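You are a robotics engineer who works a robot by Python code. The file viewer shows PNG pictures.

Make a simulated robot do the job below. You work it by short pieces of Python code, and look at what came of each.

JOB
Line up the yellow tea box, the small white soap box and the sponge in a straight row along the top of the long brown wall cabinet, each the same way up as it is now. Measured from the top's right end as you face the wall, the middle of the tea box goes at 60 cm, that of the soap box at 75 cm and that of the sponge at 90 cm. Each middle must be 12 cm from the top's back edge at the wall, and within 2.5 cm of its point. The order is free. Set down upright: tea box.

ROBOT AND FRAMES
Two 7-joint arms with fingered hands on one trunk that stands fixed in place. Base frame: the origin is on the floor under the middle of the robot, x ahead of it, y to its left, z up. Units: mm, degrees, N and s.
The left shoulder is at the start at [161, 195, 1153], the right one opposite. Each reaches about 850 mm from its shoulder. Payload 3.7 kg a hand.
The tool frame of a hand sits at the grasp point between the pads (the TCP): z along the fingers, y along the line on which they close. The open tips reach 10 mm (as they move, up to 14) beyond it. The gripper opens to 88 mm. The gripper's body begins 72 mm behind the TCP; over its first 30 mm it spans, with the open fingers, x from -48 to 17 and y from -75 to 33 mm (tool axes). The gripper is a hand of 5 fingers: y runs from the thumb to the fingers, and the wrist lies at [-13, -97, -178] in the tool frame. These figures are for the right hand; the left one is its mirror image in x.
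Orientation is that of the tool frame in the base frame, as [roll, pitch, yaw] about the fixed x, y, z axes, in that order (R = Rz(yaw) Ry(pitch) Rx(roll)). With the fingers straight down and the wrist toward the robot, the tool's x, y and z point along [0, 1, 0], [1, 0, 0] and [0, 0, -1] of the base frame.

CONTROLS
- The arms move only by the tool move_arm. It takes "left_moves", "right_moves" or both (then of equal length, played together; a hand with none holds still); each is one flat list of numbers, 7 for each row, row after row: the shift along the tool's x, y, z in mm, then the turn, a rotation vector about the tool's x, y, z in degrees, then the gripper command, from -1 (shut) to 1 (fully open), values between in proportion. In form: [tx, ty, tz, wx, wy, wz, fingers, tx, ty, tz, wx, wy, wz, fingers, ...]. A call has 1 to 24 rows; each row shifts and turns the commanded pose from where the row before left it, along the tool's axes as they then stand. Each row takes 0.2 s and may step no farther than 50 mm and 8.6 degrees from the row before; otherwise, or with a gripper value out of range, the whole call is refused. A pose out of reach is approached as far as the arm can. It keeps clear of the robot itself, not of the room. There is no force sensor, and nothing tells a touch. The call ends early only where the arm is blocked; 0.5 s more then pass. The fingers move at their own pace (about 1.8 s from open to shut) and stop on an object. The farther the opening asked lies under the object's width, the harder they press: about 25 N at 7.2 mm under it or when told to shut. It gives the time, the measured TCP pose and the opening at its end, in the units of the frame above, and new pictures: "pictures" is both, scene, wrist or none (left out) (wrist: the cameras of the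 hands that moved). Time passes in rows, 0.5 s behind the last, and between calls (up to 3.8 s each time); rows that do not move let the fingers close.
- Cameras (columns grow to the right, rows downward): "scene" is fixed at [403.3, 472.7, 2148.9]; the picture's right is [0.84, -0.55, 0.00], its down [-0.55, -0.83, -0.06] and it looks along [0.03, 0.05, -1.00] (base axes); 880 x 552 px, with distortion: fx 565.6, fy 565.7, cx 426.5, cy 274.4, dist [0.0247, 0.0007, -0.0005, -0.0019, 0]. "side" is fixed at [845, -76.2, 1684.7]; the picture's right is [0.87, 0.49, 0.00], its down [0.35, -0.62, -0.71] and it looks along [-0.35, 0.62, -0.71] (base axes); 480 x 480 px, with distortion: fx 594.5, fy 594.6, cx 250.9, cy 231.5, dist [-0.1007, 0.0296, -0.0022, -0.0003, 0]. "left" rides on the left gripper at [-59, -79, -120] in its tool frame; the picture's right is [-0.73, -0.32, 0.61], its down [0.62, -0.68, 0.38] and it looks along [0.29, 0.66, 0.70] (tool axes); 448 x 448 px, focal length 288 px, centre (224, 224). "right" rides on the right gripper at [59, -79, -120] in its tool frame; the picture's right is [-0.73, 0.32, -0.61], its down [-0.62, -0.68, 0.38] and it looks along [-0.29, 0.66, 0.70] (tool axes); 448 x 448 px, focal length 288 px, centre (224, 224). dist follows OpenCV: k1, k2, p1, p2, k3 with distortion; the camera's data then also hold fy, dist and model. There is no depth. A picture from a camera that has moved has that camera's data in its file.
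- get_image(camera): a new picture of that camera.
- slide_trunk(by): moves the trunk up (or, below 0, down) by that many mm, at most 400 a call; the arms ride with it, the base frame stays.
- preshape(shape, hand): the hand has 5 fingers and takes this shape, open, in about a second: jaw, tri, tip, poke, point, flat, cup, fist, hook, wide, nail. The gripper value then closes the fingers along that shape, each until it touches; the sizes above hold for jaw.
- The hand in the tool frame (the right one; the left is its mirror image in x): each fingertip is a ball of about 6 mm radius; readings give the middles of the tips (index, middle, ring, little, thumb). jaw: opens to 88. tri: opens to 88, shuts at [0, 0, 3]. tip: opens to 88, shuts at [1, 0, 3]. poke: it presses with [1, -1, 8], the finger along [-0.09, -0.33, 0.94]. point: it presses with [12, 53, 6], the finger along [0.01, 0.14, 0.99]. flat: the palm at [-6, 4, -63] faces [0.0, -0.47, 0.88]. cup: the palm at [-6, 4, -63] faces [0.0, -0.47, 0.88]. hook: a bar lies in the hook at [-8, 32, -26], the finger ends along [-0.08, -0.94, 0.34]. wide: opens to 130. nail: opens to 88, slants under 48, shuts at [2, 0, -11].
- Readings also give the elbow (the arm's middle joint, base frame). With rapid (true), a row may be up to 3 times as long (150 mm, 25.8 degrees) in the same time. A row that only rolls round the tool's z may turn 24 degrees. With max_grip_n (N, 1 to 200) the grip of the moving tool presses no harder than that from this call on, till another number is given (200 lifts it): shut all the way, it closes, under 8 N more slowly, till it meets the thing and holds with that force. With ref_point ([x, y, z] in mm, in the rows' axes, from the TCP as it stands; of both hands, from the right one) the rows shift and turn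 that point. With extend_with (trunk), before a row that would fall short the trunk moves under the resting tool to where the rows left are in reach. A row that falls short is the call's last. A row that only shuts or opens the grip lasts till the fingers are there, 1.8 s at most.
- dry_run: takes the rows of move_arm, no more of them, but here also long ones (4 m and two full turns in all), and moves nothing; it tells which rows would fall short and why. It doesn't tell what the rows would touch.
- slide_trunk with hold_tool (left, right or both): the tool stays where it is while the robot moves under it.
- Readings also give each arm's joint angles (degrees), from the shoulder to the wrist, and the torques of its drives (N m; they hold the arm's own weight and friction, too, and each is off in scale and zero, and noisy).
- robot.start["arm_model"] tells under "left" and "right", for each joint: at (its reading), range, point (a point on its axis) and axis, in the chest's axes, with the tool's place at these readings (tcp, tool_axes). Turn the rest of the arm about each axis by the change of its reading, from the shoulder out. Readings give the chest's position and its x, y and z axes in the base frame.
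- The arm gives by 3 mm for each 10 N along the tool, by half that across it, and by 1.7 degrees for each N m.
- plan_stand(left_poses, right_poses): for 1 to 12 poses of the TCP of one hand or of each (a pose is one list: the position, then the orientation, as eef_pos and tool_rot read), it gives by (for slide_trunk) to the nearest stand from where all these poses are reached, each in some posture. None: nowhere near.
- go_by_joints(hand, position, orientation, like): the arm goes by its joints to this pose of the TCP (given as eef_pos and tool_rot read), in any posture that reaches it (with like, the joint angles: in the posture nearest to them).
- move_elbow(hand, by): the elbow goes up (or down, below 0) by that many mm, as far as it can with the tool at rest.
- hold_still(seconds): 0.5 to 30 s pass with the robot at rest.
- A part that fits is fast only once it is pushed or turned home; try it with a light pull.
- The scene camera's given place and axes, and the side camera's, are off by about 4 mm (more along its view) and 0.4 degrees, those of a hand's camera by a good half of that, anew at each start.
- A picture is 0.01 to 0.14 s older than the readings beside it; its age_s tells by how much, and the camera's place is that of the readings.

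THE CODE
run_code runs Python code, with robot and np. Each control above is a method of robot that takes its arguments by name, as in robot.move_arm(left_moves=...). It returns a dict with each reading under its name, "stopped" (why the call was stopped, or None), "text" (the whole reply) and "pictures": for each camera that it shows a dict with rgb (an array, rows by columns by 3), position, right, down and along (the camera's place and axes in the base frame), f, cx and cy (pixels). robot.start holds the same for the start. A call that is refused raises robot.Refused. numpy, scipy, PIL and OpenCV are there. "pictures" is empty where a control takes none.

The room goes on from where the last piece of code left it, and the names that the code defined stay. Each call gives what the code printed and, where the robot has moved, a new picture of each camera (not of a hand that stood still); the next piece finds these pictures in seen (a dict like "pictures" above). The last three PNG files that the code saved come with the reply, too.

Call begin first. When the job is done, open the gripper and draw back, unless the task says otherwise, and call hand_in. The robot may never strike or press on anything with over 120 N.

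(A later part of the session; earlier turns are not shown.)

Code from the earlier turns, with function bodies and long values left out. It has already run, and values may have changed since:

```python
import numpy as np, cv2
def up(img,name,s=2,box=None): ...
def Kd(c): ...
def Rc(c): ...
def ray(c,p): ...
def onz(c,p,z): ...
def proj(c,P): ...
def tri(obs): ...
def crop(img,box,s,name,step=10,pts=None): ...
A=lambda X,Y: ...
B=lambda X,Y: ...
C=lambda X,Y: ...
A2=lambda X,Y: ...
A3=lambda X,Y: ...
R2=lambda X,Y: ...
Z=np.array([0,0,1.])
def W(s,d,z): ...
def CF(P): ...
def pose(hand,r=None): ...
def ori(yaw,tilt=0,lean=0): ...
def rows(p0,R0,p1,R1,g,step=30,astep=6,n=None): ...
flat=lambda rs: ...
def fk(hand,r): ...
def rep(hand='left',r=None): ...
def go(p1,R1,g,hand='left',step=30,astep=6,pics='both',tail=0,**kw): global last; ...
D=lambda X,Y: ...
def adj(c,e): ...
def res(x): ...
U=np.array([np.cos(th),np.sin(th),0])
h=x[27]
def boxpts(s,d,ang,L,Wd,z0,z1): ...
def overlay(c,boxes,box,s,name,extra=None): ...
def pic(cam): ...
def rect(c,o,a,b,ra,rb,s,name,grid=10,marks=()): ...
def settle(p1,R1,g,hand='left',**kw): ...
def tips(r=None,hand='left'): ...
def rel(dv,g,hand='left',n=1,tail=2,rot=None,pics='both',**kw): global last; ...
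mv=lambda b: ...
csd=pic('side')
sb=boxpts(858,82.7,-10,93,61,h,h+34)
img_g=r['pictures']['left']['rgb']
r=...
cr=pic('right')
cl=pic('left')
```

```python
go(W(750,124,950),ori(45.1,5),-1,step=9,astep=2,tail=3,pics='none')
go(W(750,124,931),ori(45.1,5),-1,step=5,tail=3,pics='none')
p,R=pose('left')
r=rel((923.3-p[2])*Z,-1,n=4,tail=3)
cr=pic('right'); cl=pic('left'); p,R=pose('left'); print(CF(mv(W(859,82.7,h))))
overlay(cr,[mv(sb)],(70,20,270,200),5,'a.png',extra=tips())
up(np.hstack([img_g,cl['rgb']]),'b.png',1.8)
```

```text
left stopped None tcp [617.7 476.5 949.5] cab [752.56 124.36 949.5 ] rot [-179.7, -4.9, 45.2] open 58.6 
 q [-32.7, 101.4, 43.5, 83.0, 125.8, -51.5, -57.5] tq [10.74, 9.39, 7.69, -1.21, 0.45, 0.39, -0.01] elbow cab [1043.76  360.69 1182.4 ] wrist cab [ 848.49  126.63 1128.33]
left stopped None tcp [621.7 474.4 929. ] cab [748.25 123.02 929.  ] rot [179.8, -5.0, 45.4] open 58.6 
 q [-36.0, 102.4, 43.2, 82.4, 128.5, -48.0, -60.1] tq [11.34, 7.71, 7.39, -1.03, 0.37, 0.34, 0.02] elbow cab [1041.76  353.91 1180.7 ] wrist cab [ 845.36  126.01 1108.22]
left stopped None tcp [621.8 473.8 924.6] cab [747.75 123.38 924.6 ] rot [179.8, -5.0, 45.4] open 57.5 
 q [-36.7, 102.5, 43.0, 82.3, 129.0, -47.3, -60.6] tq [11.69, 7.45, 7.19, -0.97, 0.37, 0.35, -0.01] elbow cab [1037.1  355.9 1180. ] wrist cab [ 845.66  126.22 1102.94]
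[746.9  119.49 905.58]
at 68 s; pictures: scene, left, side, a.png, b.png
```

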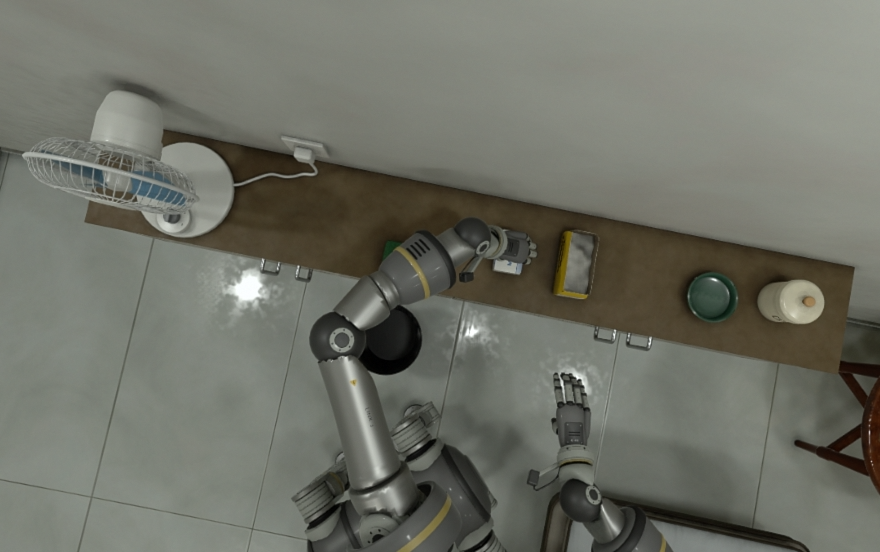

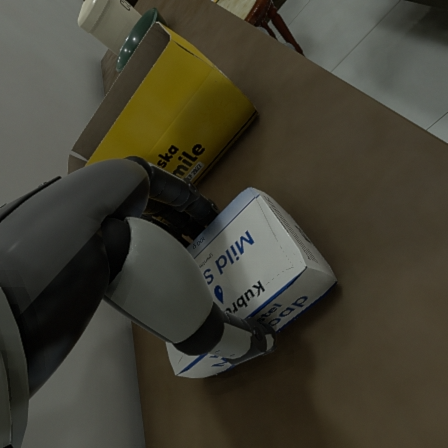

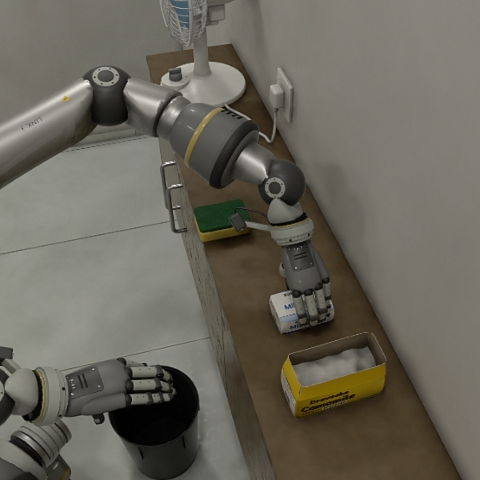

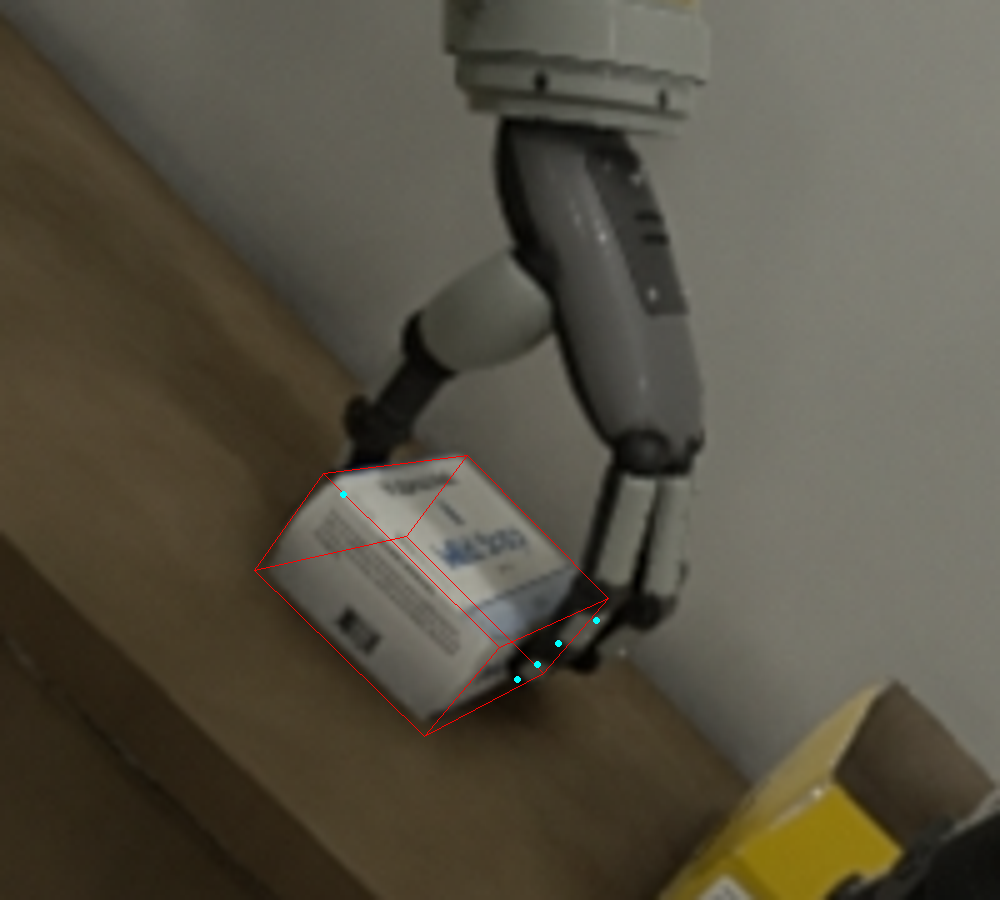

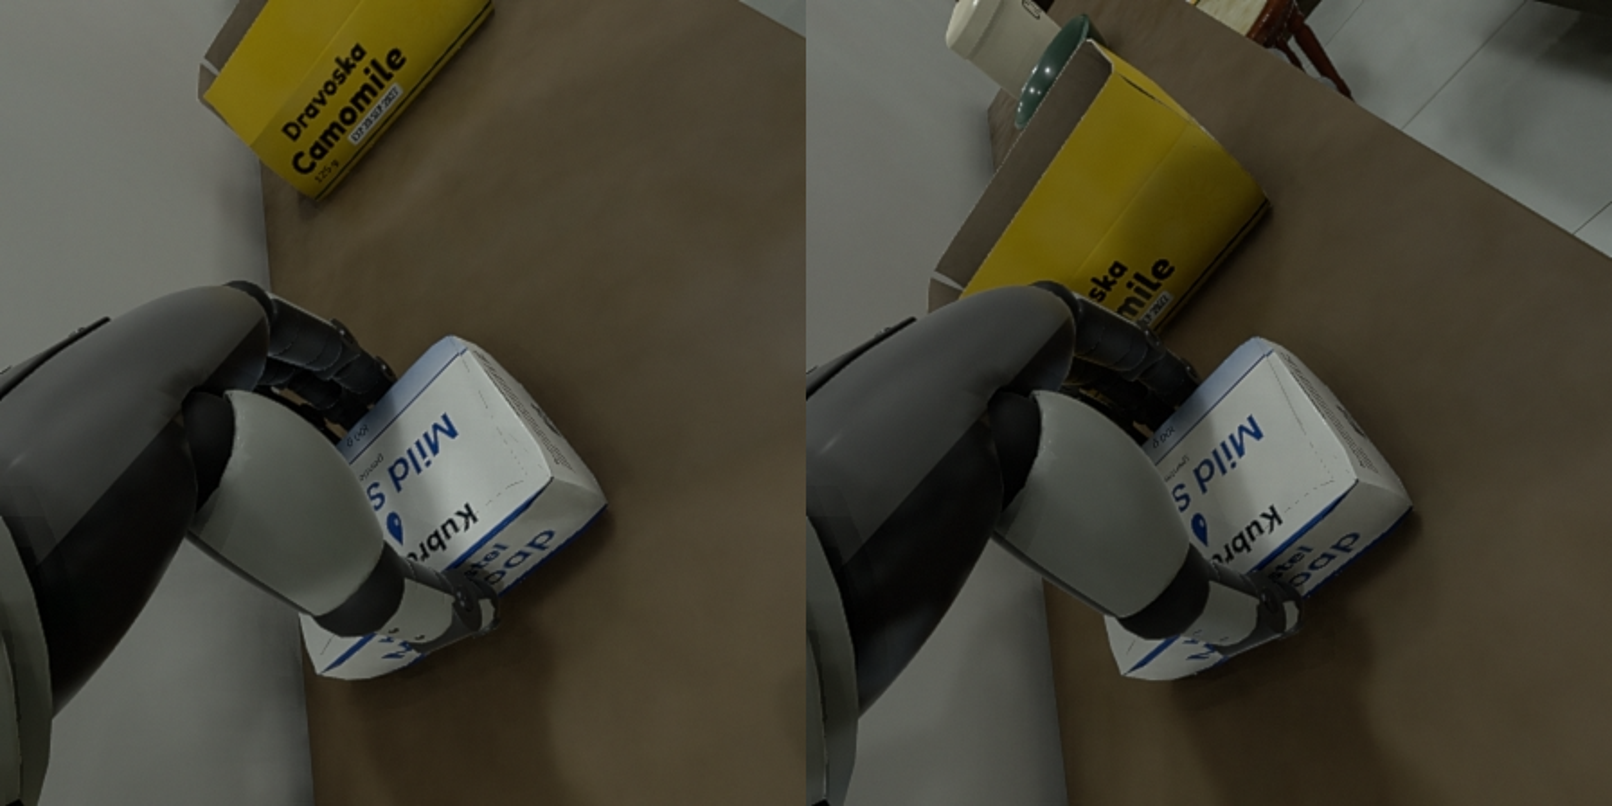

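```python
rel(3*U,-1,n=2,tail=1,pics='none')
rel(-1.8*Z,-1,n=2,tail=2,pics='none')
last=robot.move_arm(left_moves=flat([[0]*6+[g] for g in (0.4,0.6,0.8,1,1,1,1)]),pictures='none'); rep()
rel(75*Z,1,n=8,pics='none')
r=go(W(980.5,194,985),ori(45.1,0),1,step=16,astep=2,tail=3)
cr=pic('right'); cl=pic('left'); csd=pic('side')
gb=boxpts(980.5,193.3,0,94,64,h,h+31)
overlay(cl,[gb],(150,130,448,448),3.5,'a.png',extra=tips())
overlay(csd,[gb,boxpts(750,120,0,93,61,h,h+34)],(170,130,420,440),4,'b.png',extra=tips())
```

```text
left stopped None tcp [619.9 473.6 924.2] cab [748.96 124.86 924.2 ] rot [179.8, -5.0, 45.5] open 57.5 
 q [-36.5, 102.1, 43.0, 82.5, 128.7, -47.5, -60.7] tq [10.58, 8.11, 6.83, -1.09, 0.38, 0.25, 0.01] elbow cab [1041.13  353.84 1180.7 ] wrist cab [ 847.82  126.85 1102.93]
left stopped None tcp [620.  473.4 923.9] cab [748.75 124.93 923.9 ] rot [179.8, -5.1, 45.5] open 57.2 
 q [-36.6, 102.2, 43.0, 82.4, 128.8, -47.4, -60.8] tq [10.08, 7.86, 6.24, -0.75, 0.2, 0.14, 0.03] elbow cab [1039.57  355.11 1178.9 ] wrist cab [ 847.58  126.76 1102.81]
left stopped None tcp [619.6 475.8 923.1] cab [750.72 123.51 923.1 ] rot [179.8, -4.9, 45.3] open 85.9 
 q [-36.7, 102.1, 43.0, 82.4, 128.8, -47.4, -60.9] tq [10.69, 8.18, 6.87, -1.03, 0.34, 0.3, -0.01] elbow cab [1039.57  355.11 1178.9 ] wrist cab [ 848.33  126.6  1101.64]
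left stopped None tcp [617.4 474.8 996.2] cab [751.58 125.77 996.2 ] rot [179.8, -4.9, 45.3] open 85.9 
 q [-26.3, 100.9, 44.5, 83.3, 123.5, -57.6, -53.6] tq [10.36, 10.23, 7.31, -1.05, 0.36, 0.3, 0.0] elbow cab [1049.7   360.25 1191.7 ] wrist cab [ 849.85  127.63 1175.15]
left stopped None tcp [408.7 589.9 985.2] cab [980.68 191.47 985.2 ] rot [179.8, -0.2, 45.0] open 85.9 
 q [-19.1, 66.7, 66.3, 86.4, 105.0, -95.8, -63.3] tq [1.85, 13.85, 6.37, 2.18, 0.5, 0.22, 0.04] elbow cab [1144.96  466.54 1064.  ] wrist cab [1077.92  179.26 1163.93]
at 79 s; pictures: scene, left, side, a.png, b.png
```

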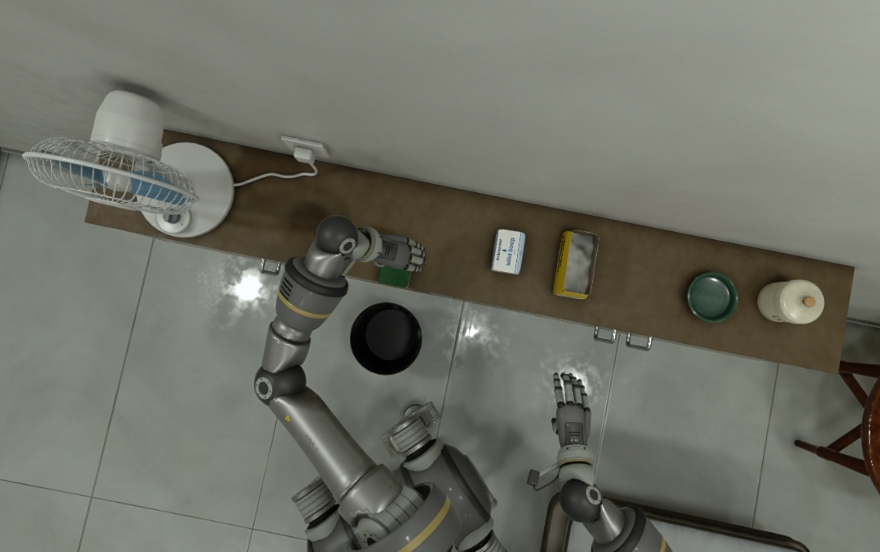

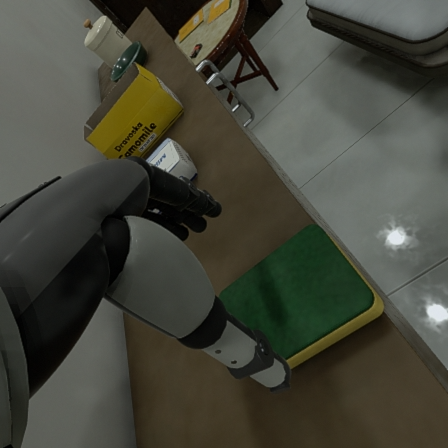

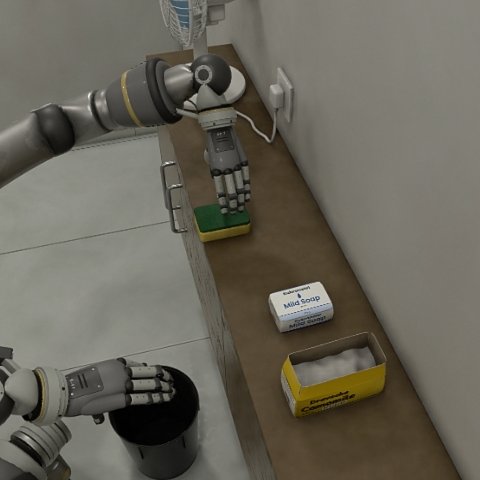

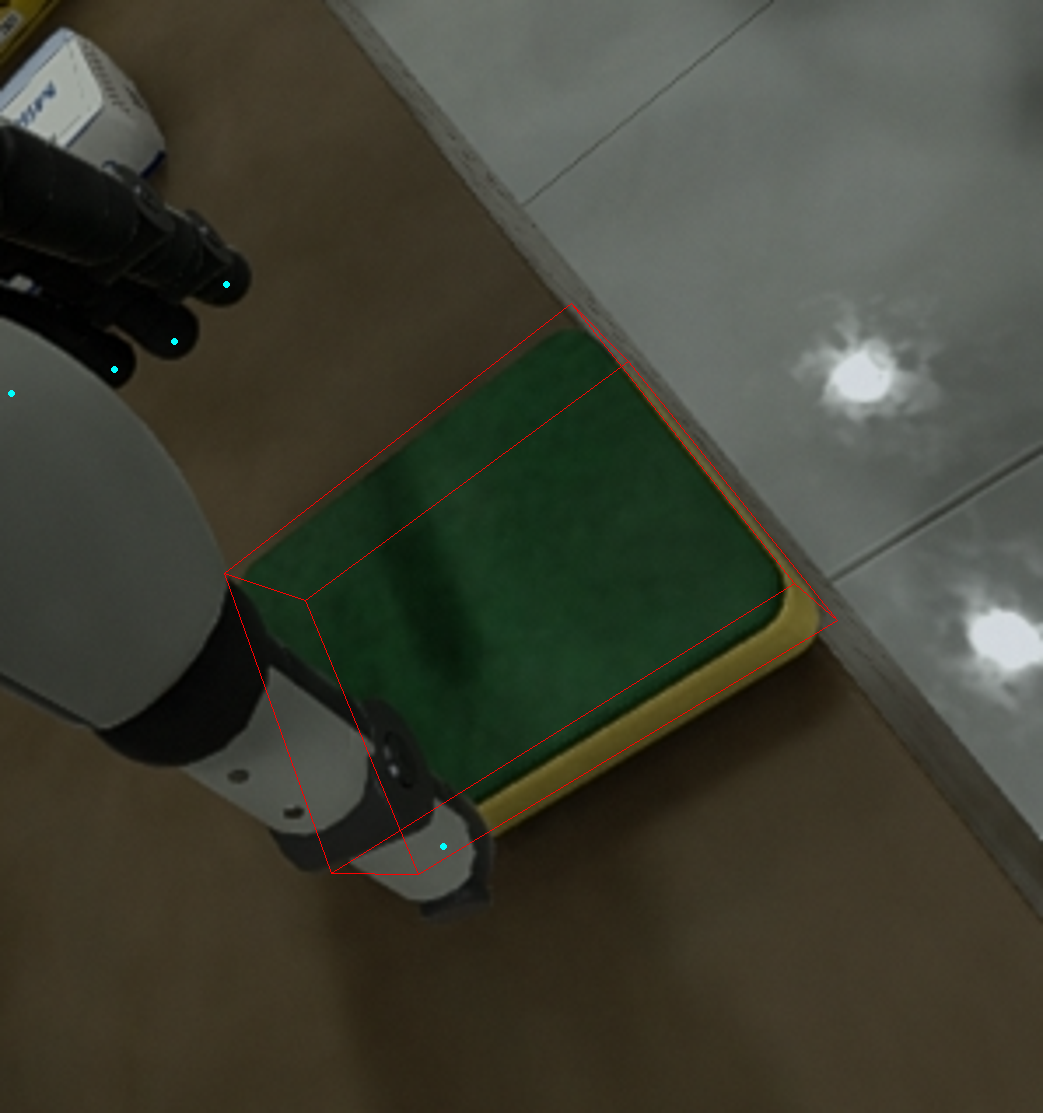

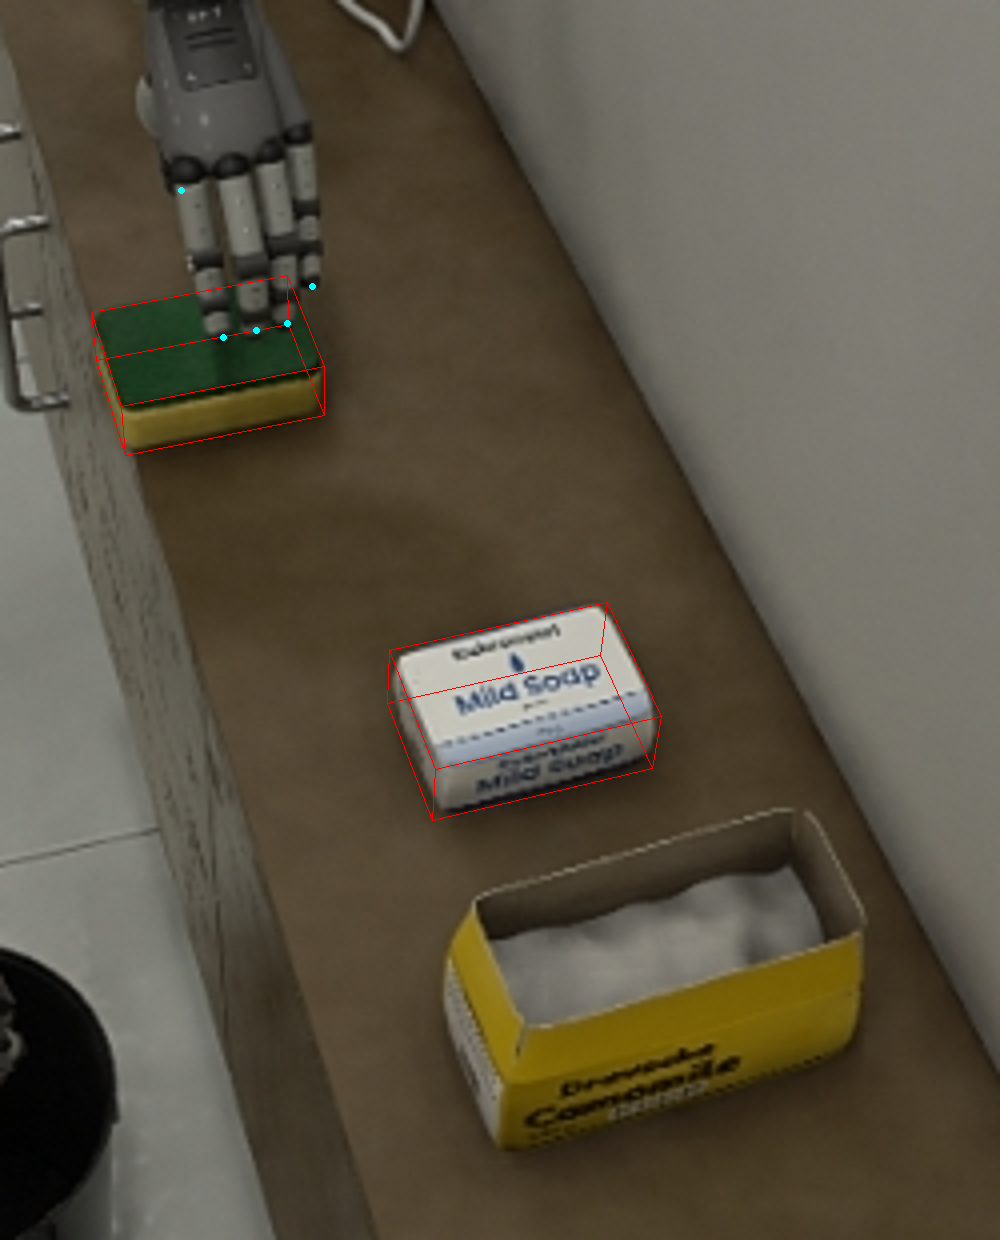

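```python
go(W(981.5,195,945),ori(45.1),1,step=10,tail=2,pics='none')
r=go(W(981.5,195,923),ori(45.1),1,step=5,tail=3)
cr=pic('right'); cl=pic('left')
overlay(cl,[gb],(100,100,448,448),3,'a.png',extra=tips())
overlay(cr,[gb],(0,0,160,120),5,'c.png',extra=tips())
```

```text
left stopped None tcp [405.3 587.5 948.1] cab [981.39 195.57 948.1 ] rot [-179.6, 0.0, 45.0] open 85.9 
 q [-19.0, 64.0, 61.8, 87.3, 103.4, -92.1, -65.8] tq [2.18, 12.78, 6.34, 2.63, 0.47, 0.31, 0.03] elbow cab [1147.17  474.95 1054.1 ] wrist cab [1076.73  183.09 1126.11]
left stopped None tcp [404.  588.7 920.7] cab [983.16 195.64 920.7 ] rot [-179.9, -0.2, 45.0] open 85.9 
 q [-20.1, 63.1, 59.2, 86.6, 104.1, -88.6, -68.6] tq [1.74, 12.5, 6.59, 2.45, 0.5, 0.19, 0.02] elbow cab [1145.13  480.68 1044.4 ] wrist cab [1078.18  182.37 1098.89]
at 82 s; pictures: scene, left, side, a.png, c.png
```

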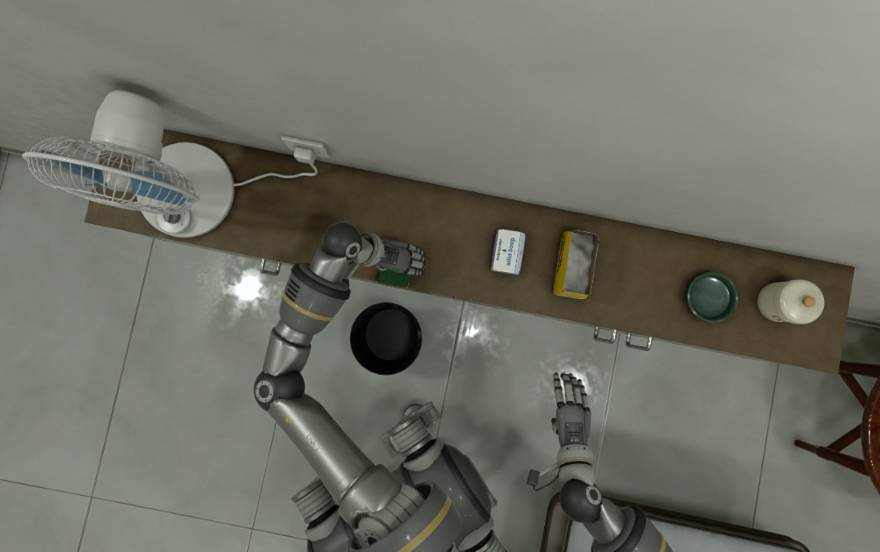

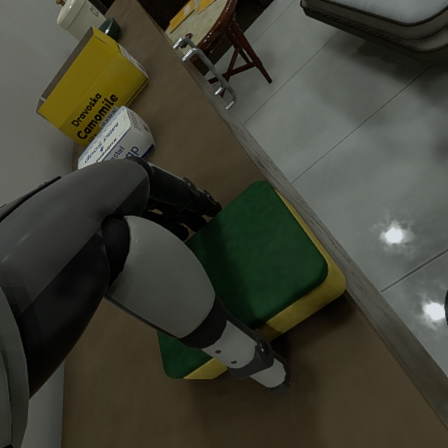

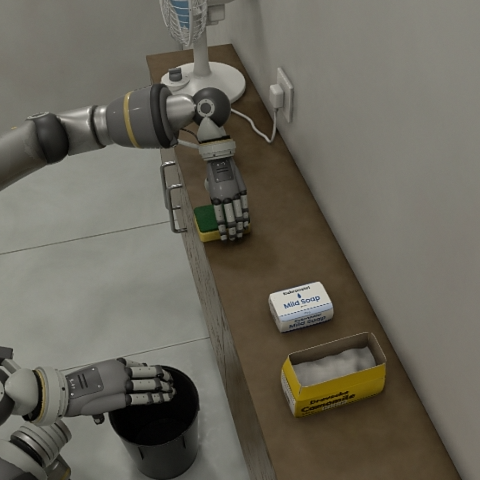

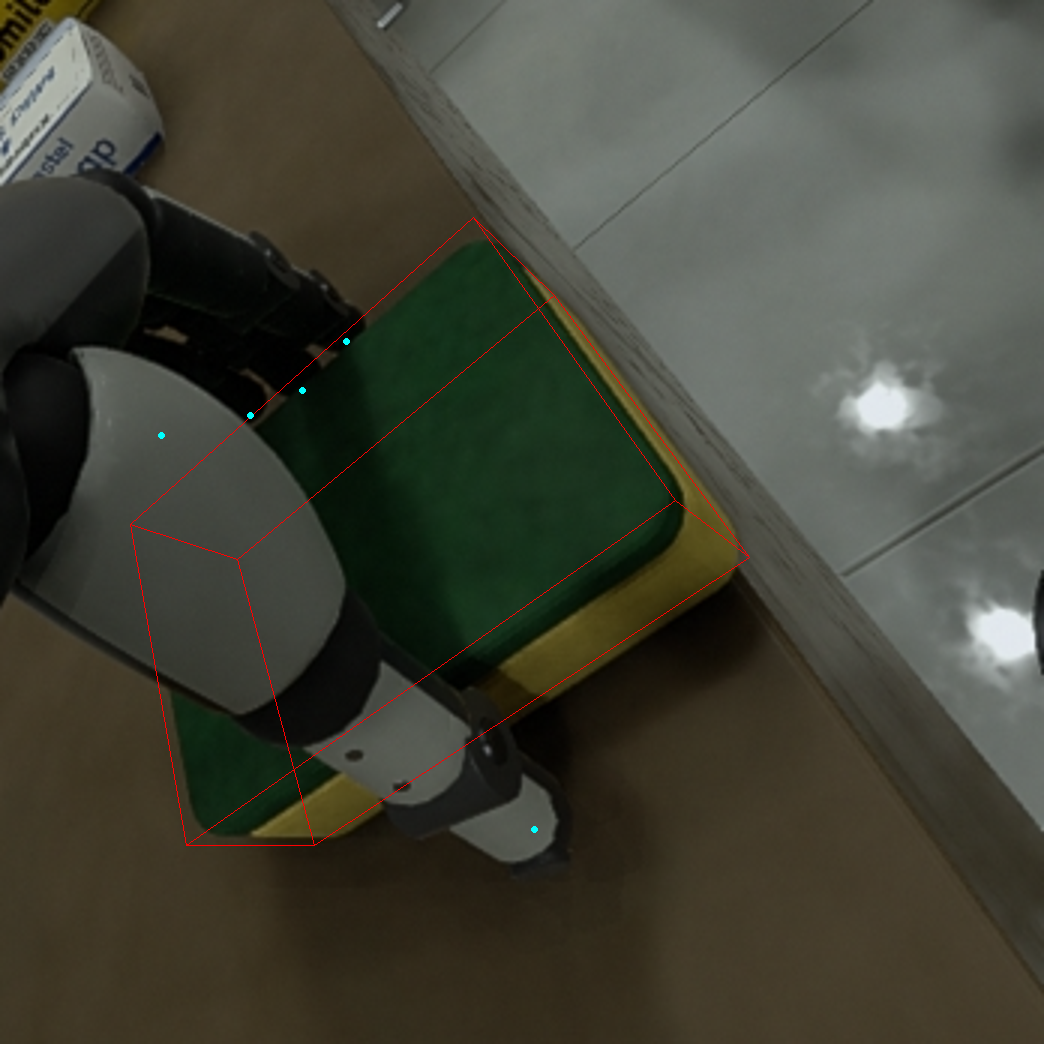

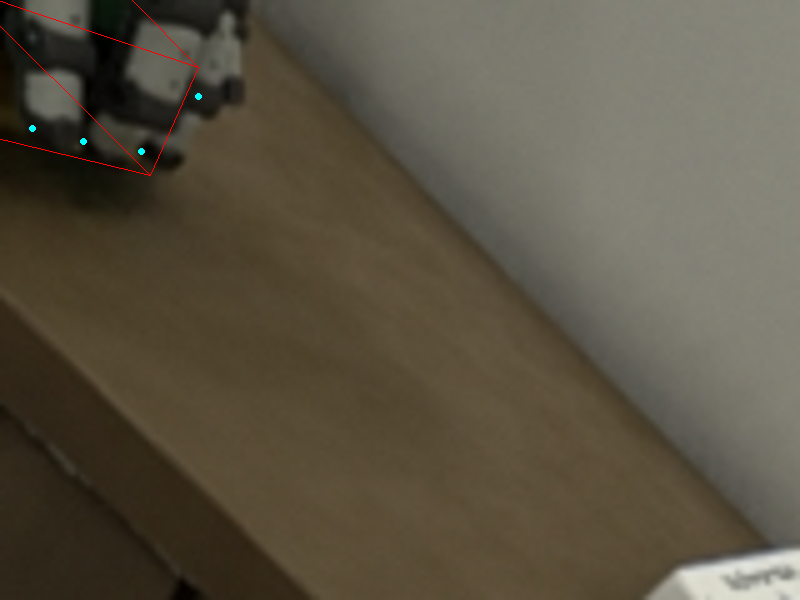

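```python
r=rel([0,0,0],-1,tail=8,max_grip_n=6); print(r['left_fingertips'])
pg,Rg=pose('left'); img_g=r['pictures']['left']['rgb']
if 40<r['left_opening']<70:
    r=rel(22*Z,-1,n=6); print(r['left_fingertips'])
cl=pic('left')
up(np.hstack([img_g,cl['rgb']]),'b.png',1.8)
```

```text
left stopped None tcp [404.1 588.6 920.9] cab [983.02 195.64 920.9 ] rot [-179.9, -0.2, 45.0] open 36.7 
 q [-20.1, 63.1, 59.2, 86.6, 104.1, -88.6, -68.6] tq [1.44, 13.0, 6.39, 2.16, 0.35, 0.1, 0.0] elbow cab [1147.88  477.21 1047.5 ] wrist cab [1078.1   182.44 1098.95]
[[-5.4, 15.7, 3.1], [9.7, 13.3, 4.6], [25.0, 12.5, 0.7], [35.6, 13.6, -9.9], [-1.0, -39.0, 1.7]]
at 86 s; pictures: scene, left, side, b.png
```

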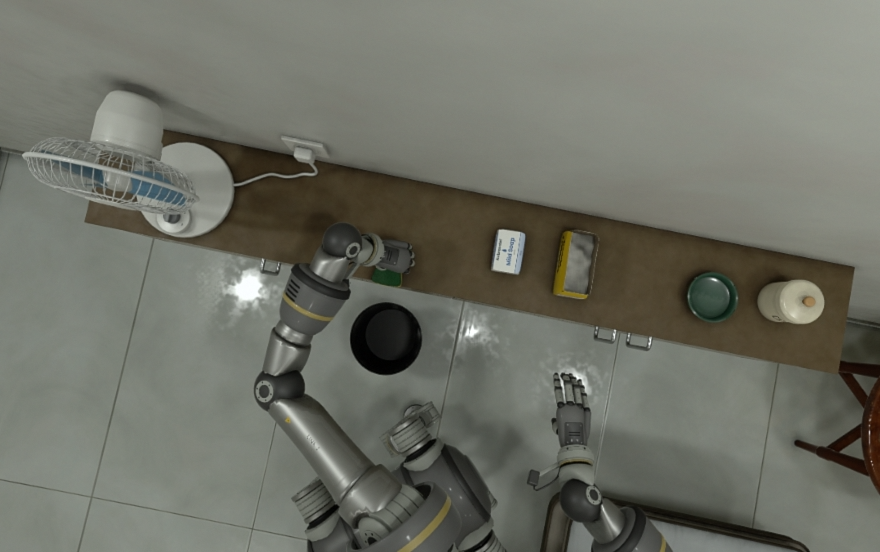

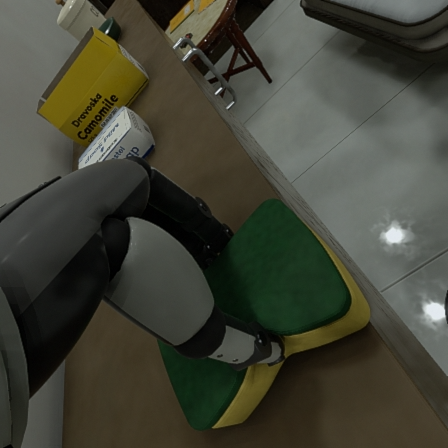

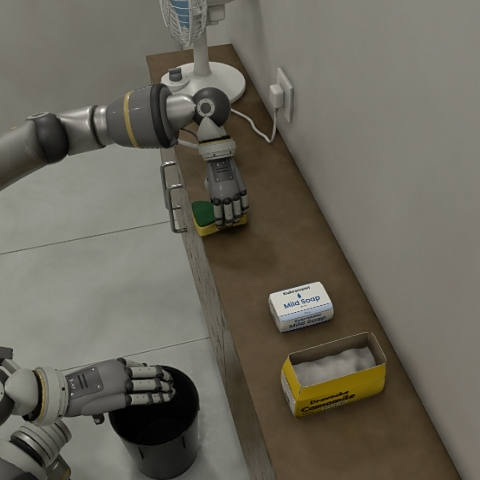

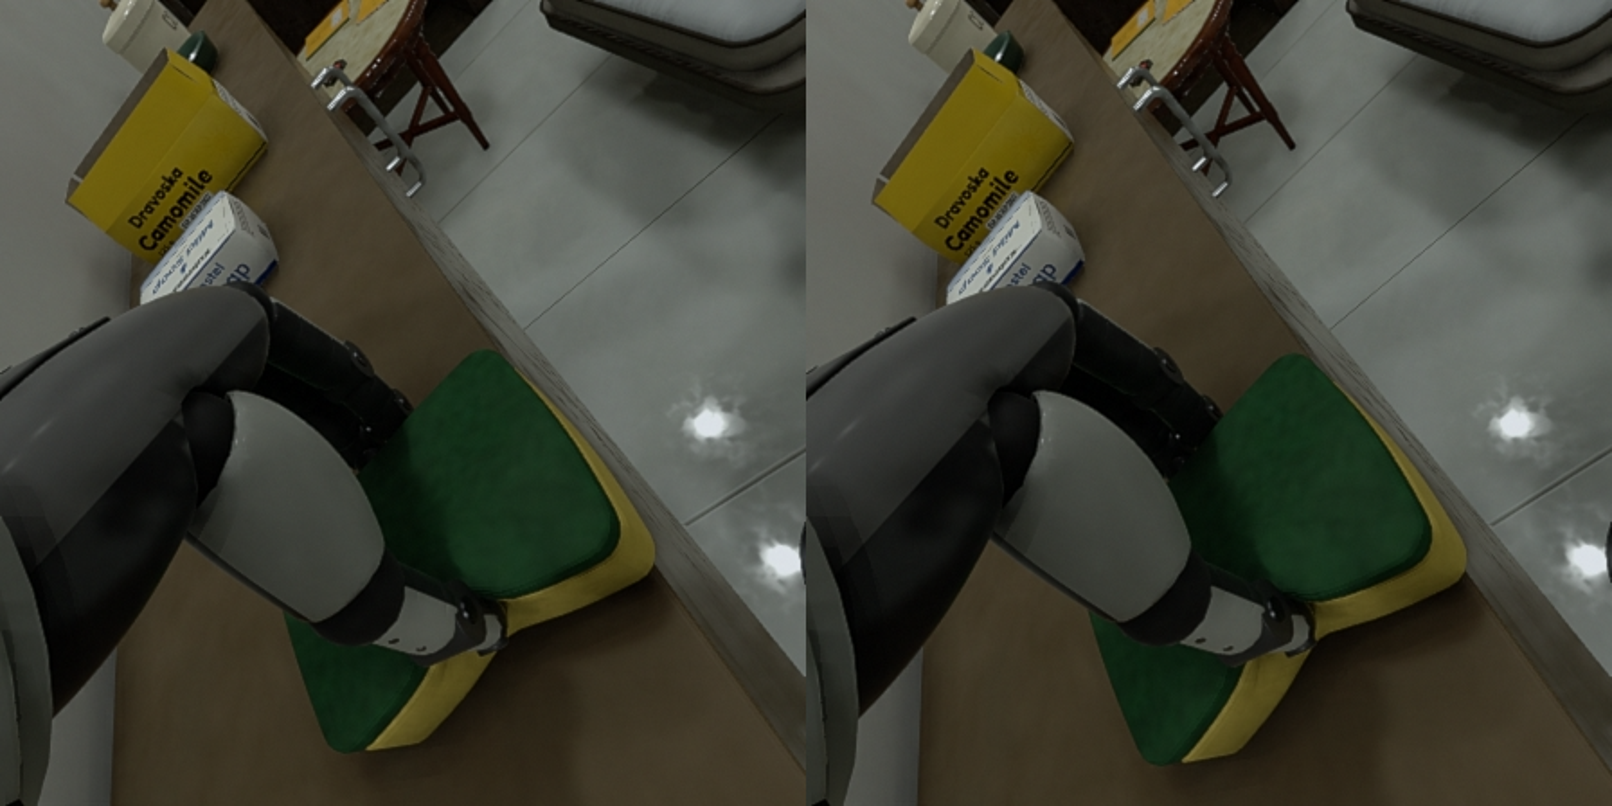

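```python
g46=46/44-1
r=rel([0,0,0],g46,tail=6); print(r['left_fingertips'])
cl=pic('left'); overlay(cl,[gb],(100,100,448,448),3,'a.png',extra=tips())
```

```text
left stopped None tcp [403.7 588.8 921. ] cab [983.45 195.78 921.  ] rot [-179.9, -0.2, 45.0] open 44.4 
 q [-20.2, 63.1, 59.3, 86.6, 104.1, -88.7, -68.6] tq [1.57, 12.77, 6.48, 2.18, 0.46, 0.14, 0.0] elbow cab [1145.98  481.81 1046.5 ] wrist cab [1078.47  182.47 1099.1 ]
[[-5.6, 29.9, 3.6], [9.2, 29.6, 2.6], [23.3, 27.0, 0.1], [35.6, 27.8, -10.4], [-0.5, -26.3, 2.9]]
at 89 s; pictures: scene, left, side, a.png
```

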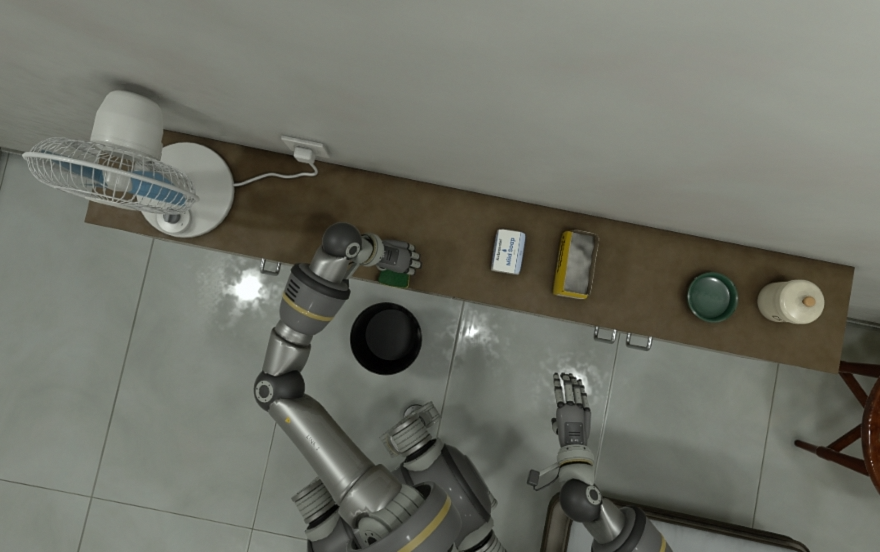

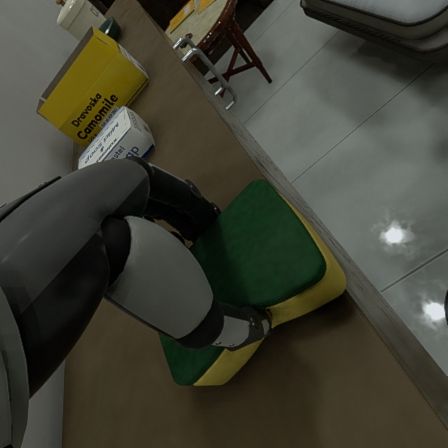

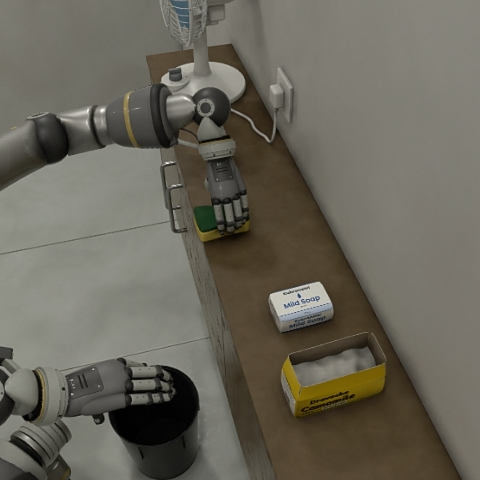

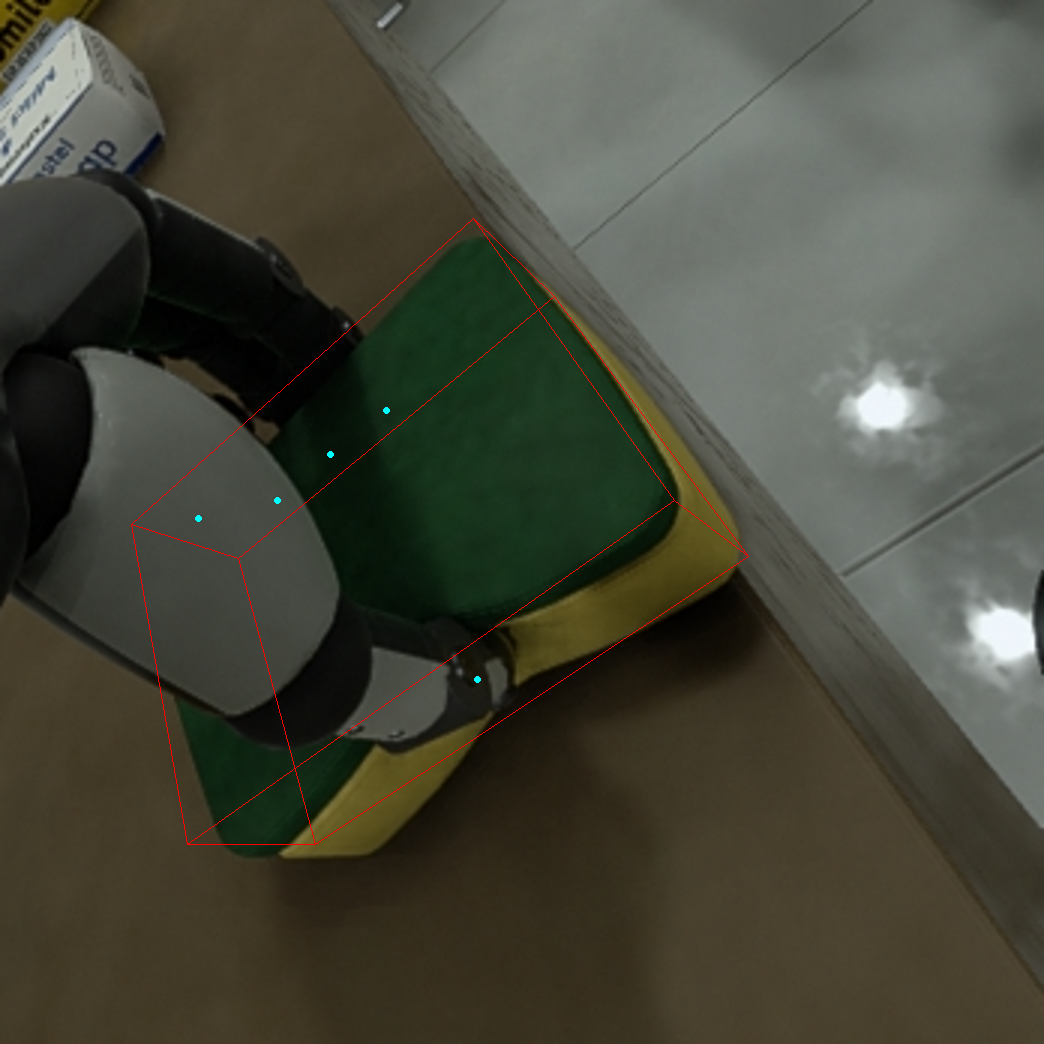

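```python
pg,Rg=pose('left'); img_g=r['pictures']['left']['rgb']
r=rel(22*Z,g46,n=6); print(r['left_fingertips'])
cl=pic('left')
up(np.hstack([img_g,cl['rgb']]),'b.png',1.8)
```

```text
left stopped None tcp [406.1 587.9 942.9] cab [981.11 194.72 942.9 ] rot [-179.9, -0.2, 45.0] open 44.3 
 q [-20.0, 64.0, 62.1, 87.1, 104.3, -91.2, -66.6] tq [1.67, 12.79, 6.48, 2.24, 0.52, 0.22, -0.02] elbow cab [1146.61  477.78 1050.4 ] wrist cab [1077.96  182.11 1121.1 ]
[[-4.4, 28.8, 3.8], [9.2, 28.3, 3.1], [23.2, 26.3, 1.5], [35.6, 25.7, -10.7], [-1.2, -28.1, 3.3]]
at 91 s; pictures: scene, left, side, b.png
```

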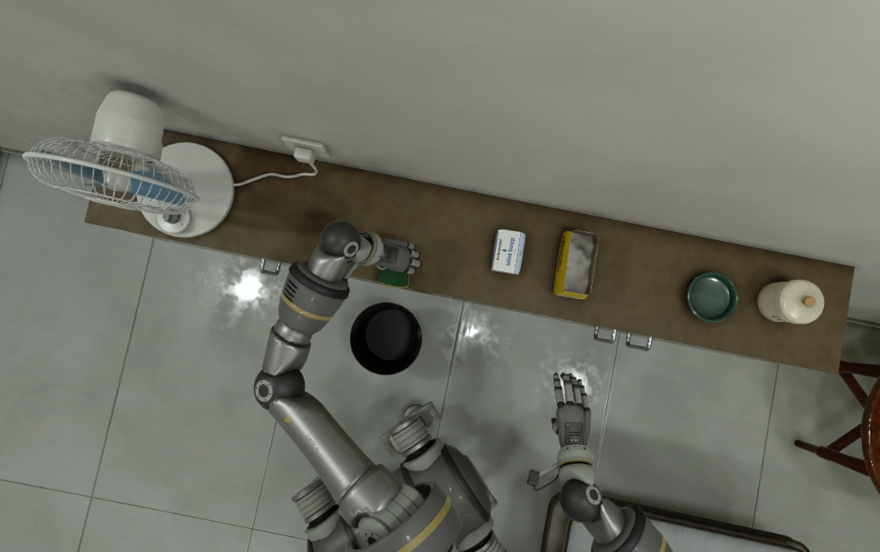

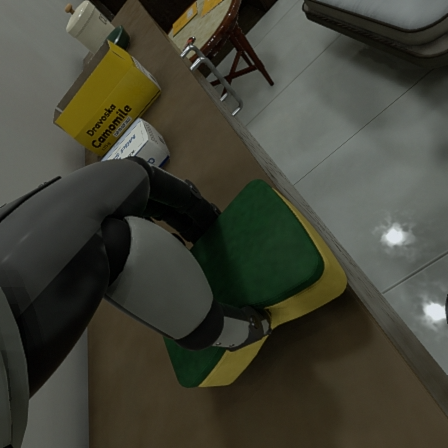

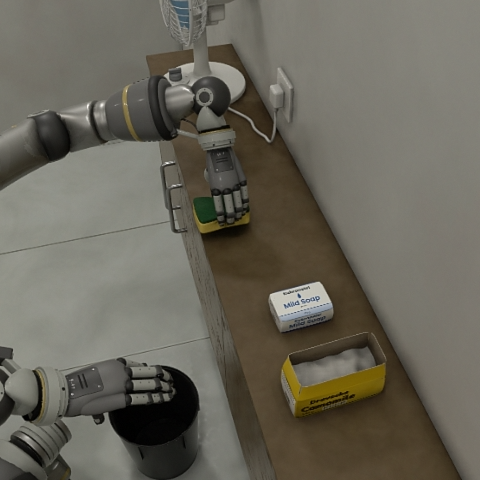

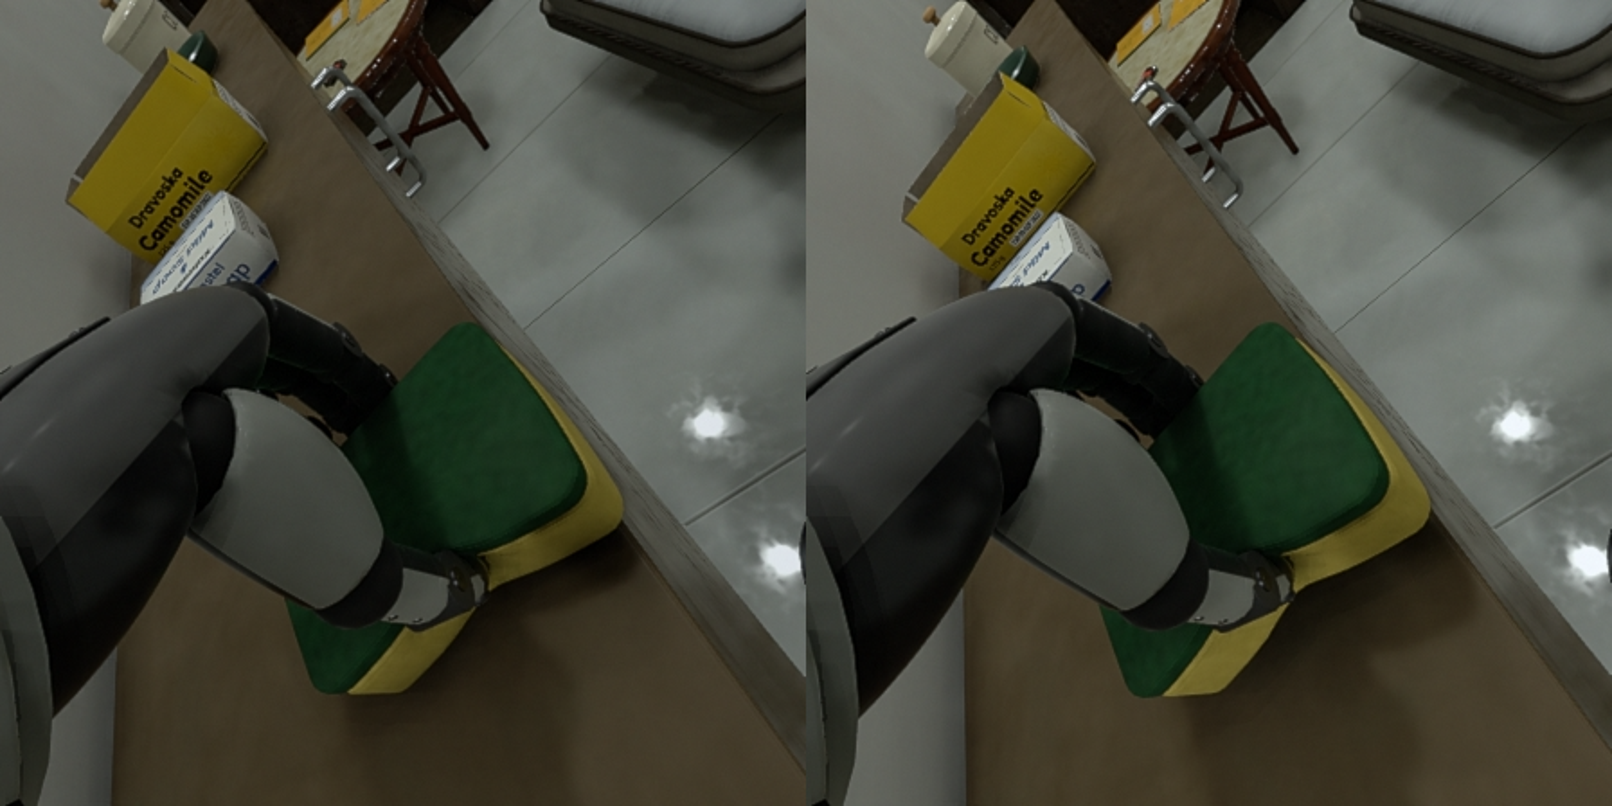

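```python
go(W(901,122.5,943),ori(45.1),g46,step=9,tail=3,pics='none')
go(W(901,122.5,929),ori(45.1),g46,step=5,tail=3,pics='none')
p,R=pose('left')
r=rel((920.8-p[2])*Z,g46,n=4,tail=3)
cr=pic('right'); cl=pic('left')
tg=boxpts(900,120,0,94,64,h,h+30)
overlay(cr,[tg],(0,0,240,160),5,'a.png',extra=tips())
up(np.hstack([img_g,cl['rgb']]),'b.png',1.8)
```

```text
left stopped None tcp [514.5 581.4 943.7] cab [899.71 122.84 943.7 ] rot [180.0, 0.4, 45.4] open 44.8 
 q [-12.9, 85.3, 35.1, 72.9, 120.9, -74.2, -69.4] tq [6.58, 14.36, 6.99, 0.45, 0.49, 0.17, -0.02] elbow cab [1100.4   396.21 1131.8 ] wrist cab [ 997.    108.28 1121.4 ]
left stopped None tcp [513.9 584.3 929. ] cab [902.18 121.21 929.  ] rot [179.4, 0.0, 44.9] open 43.8 
 q [-13.2, 85.2, 32.8, 72.4, 122.5, -72.1, -72.3] tq [6.48, 14.66, 6.86, 0.42, 0.49, 0.17, -0.01] elbow cab [1102.32  399.39 1129.7 ] wrist cab [ 999.74  108.48 1106.48]
left stopped None tcp [512.  582.8 919.9] cab [902.47 123.61 919.9 ] rot [179.4, -0.1, 44.9] open 43.8 
 q [-13.4, 84.9, 31.7, 72.5, 122.9, -71.0, -73.0] tq [6.03, 14.45, 6.65, 0.13, 0.4, 0.12, -0.01] elbow cab [1104.02  401.79 1125.1 ] wrist cab [1000.75  109.99 1097.56]
at 98 s; pictures: scene, left, side, a.png, b.png
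```

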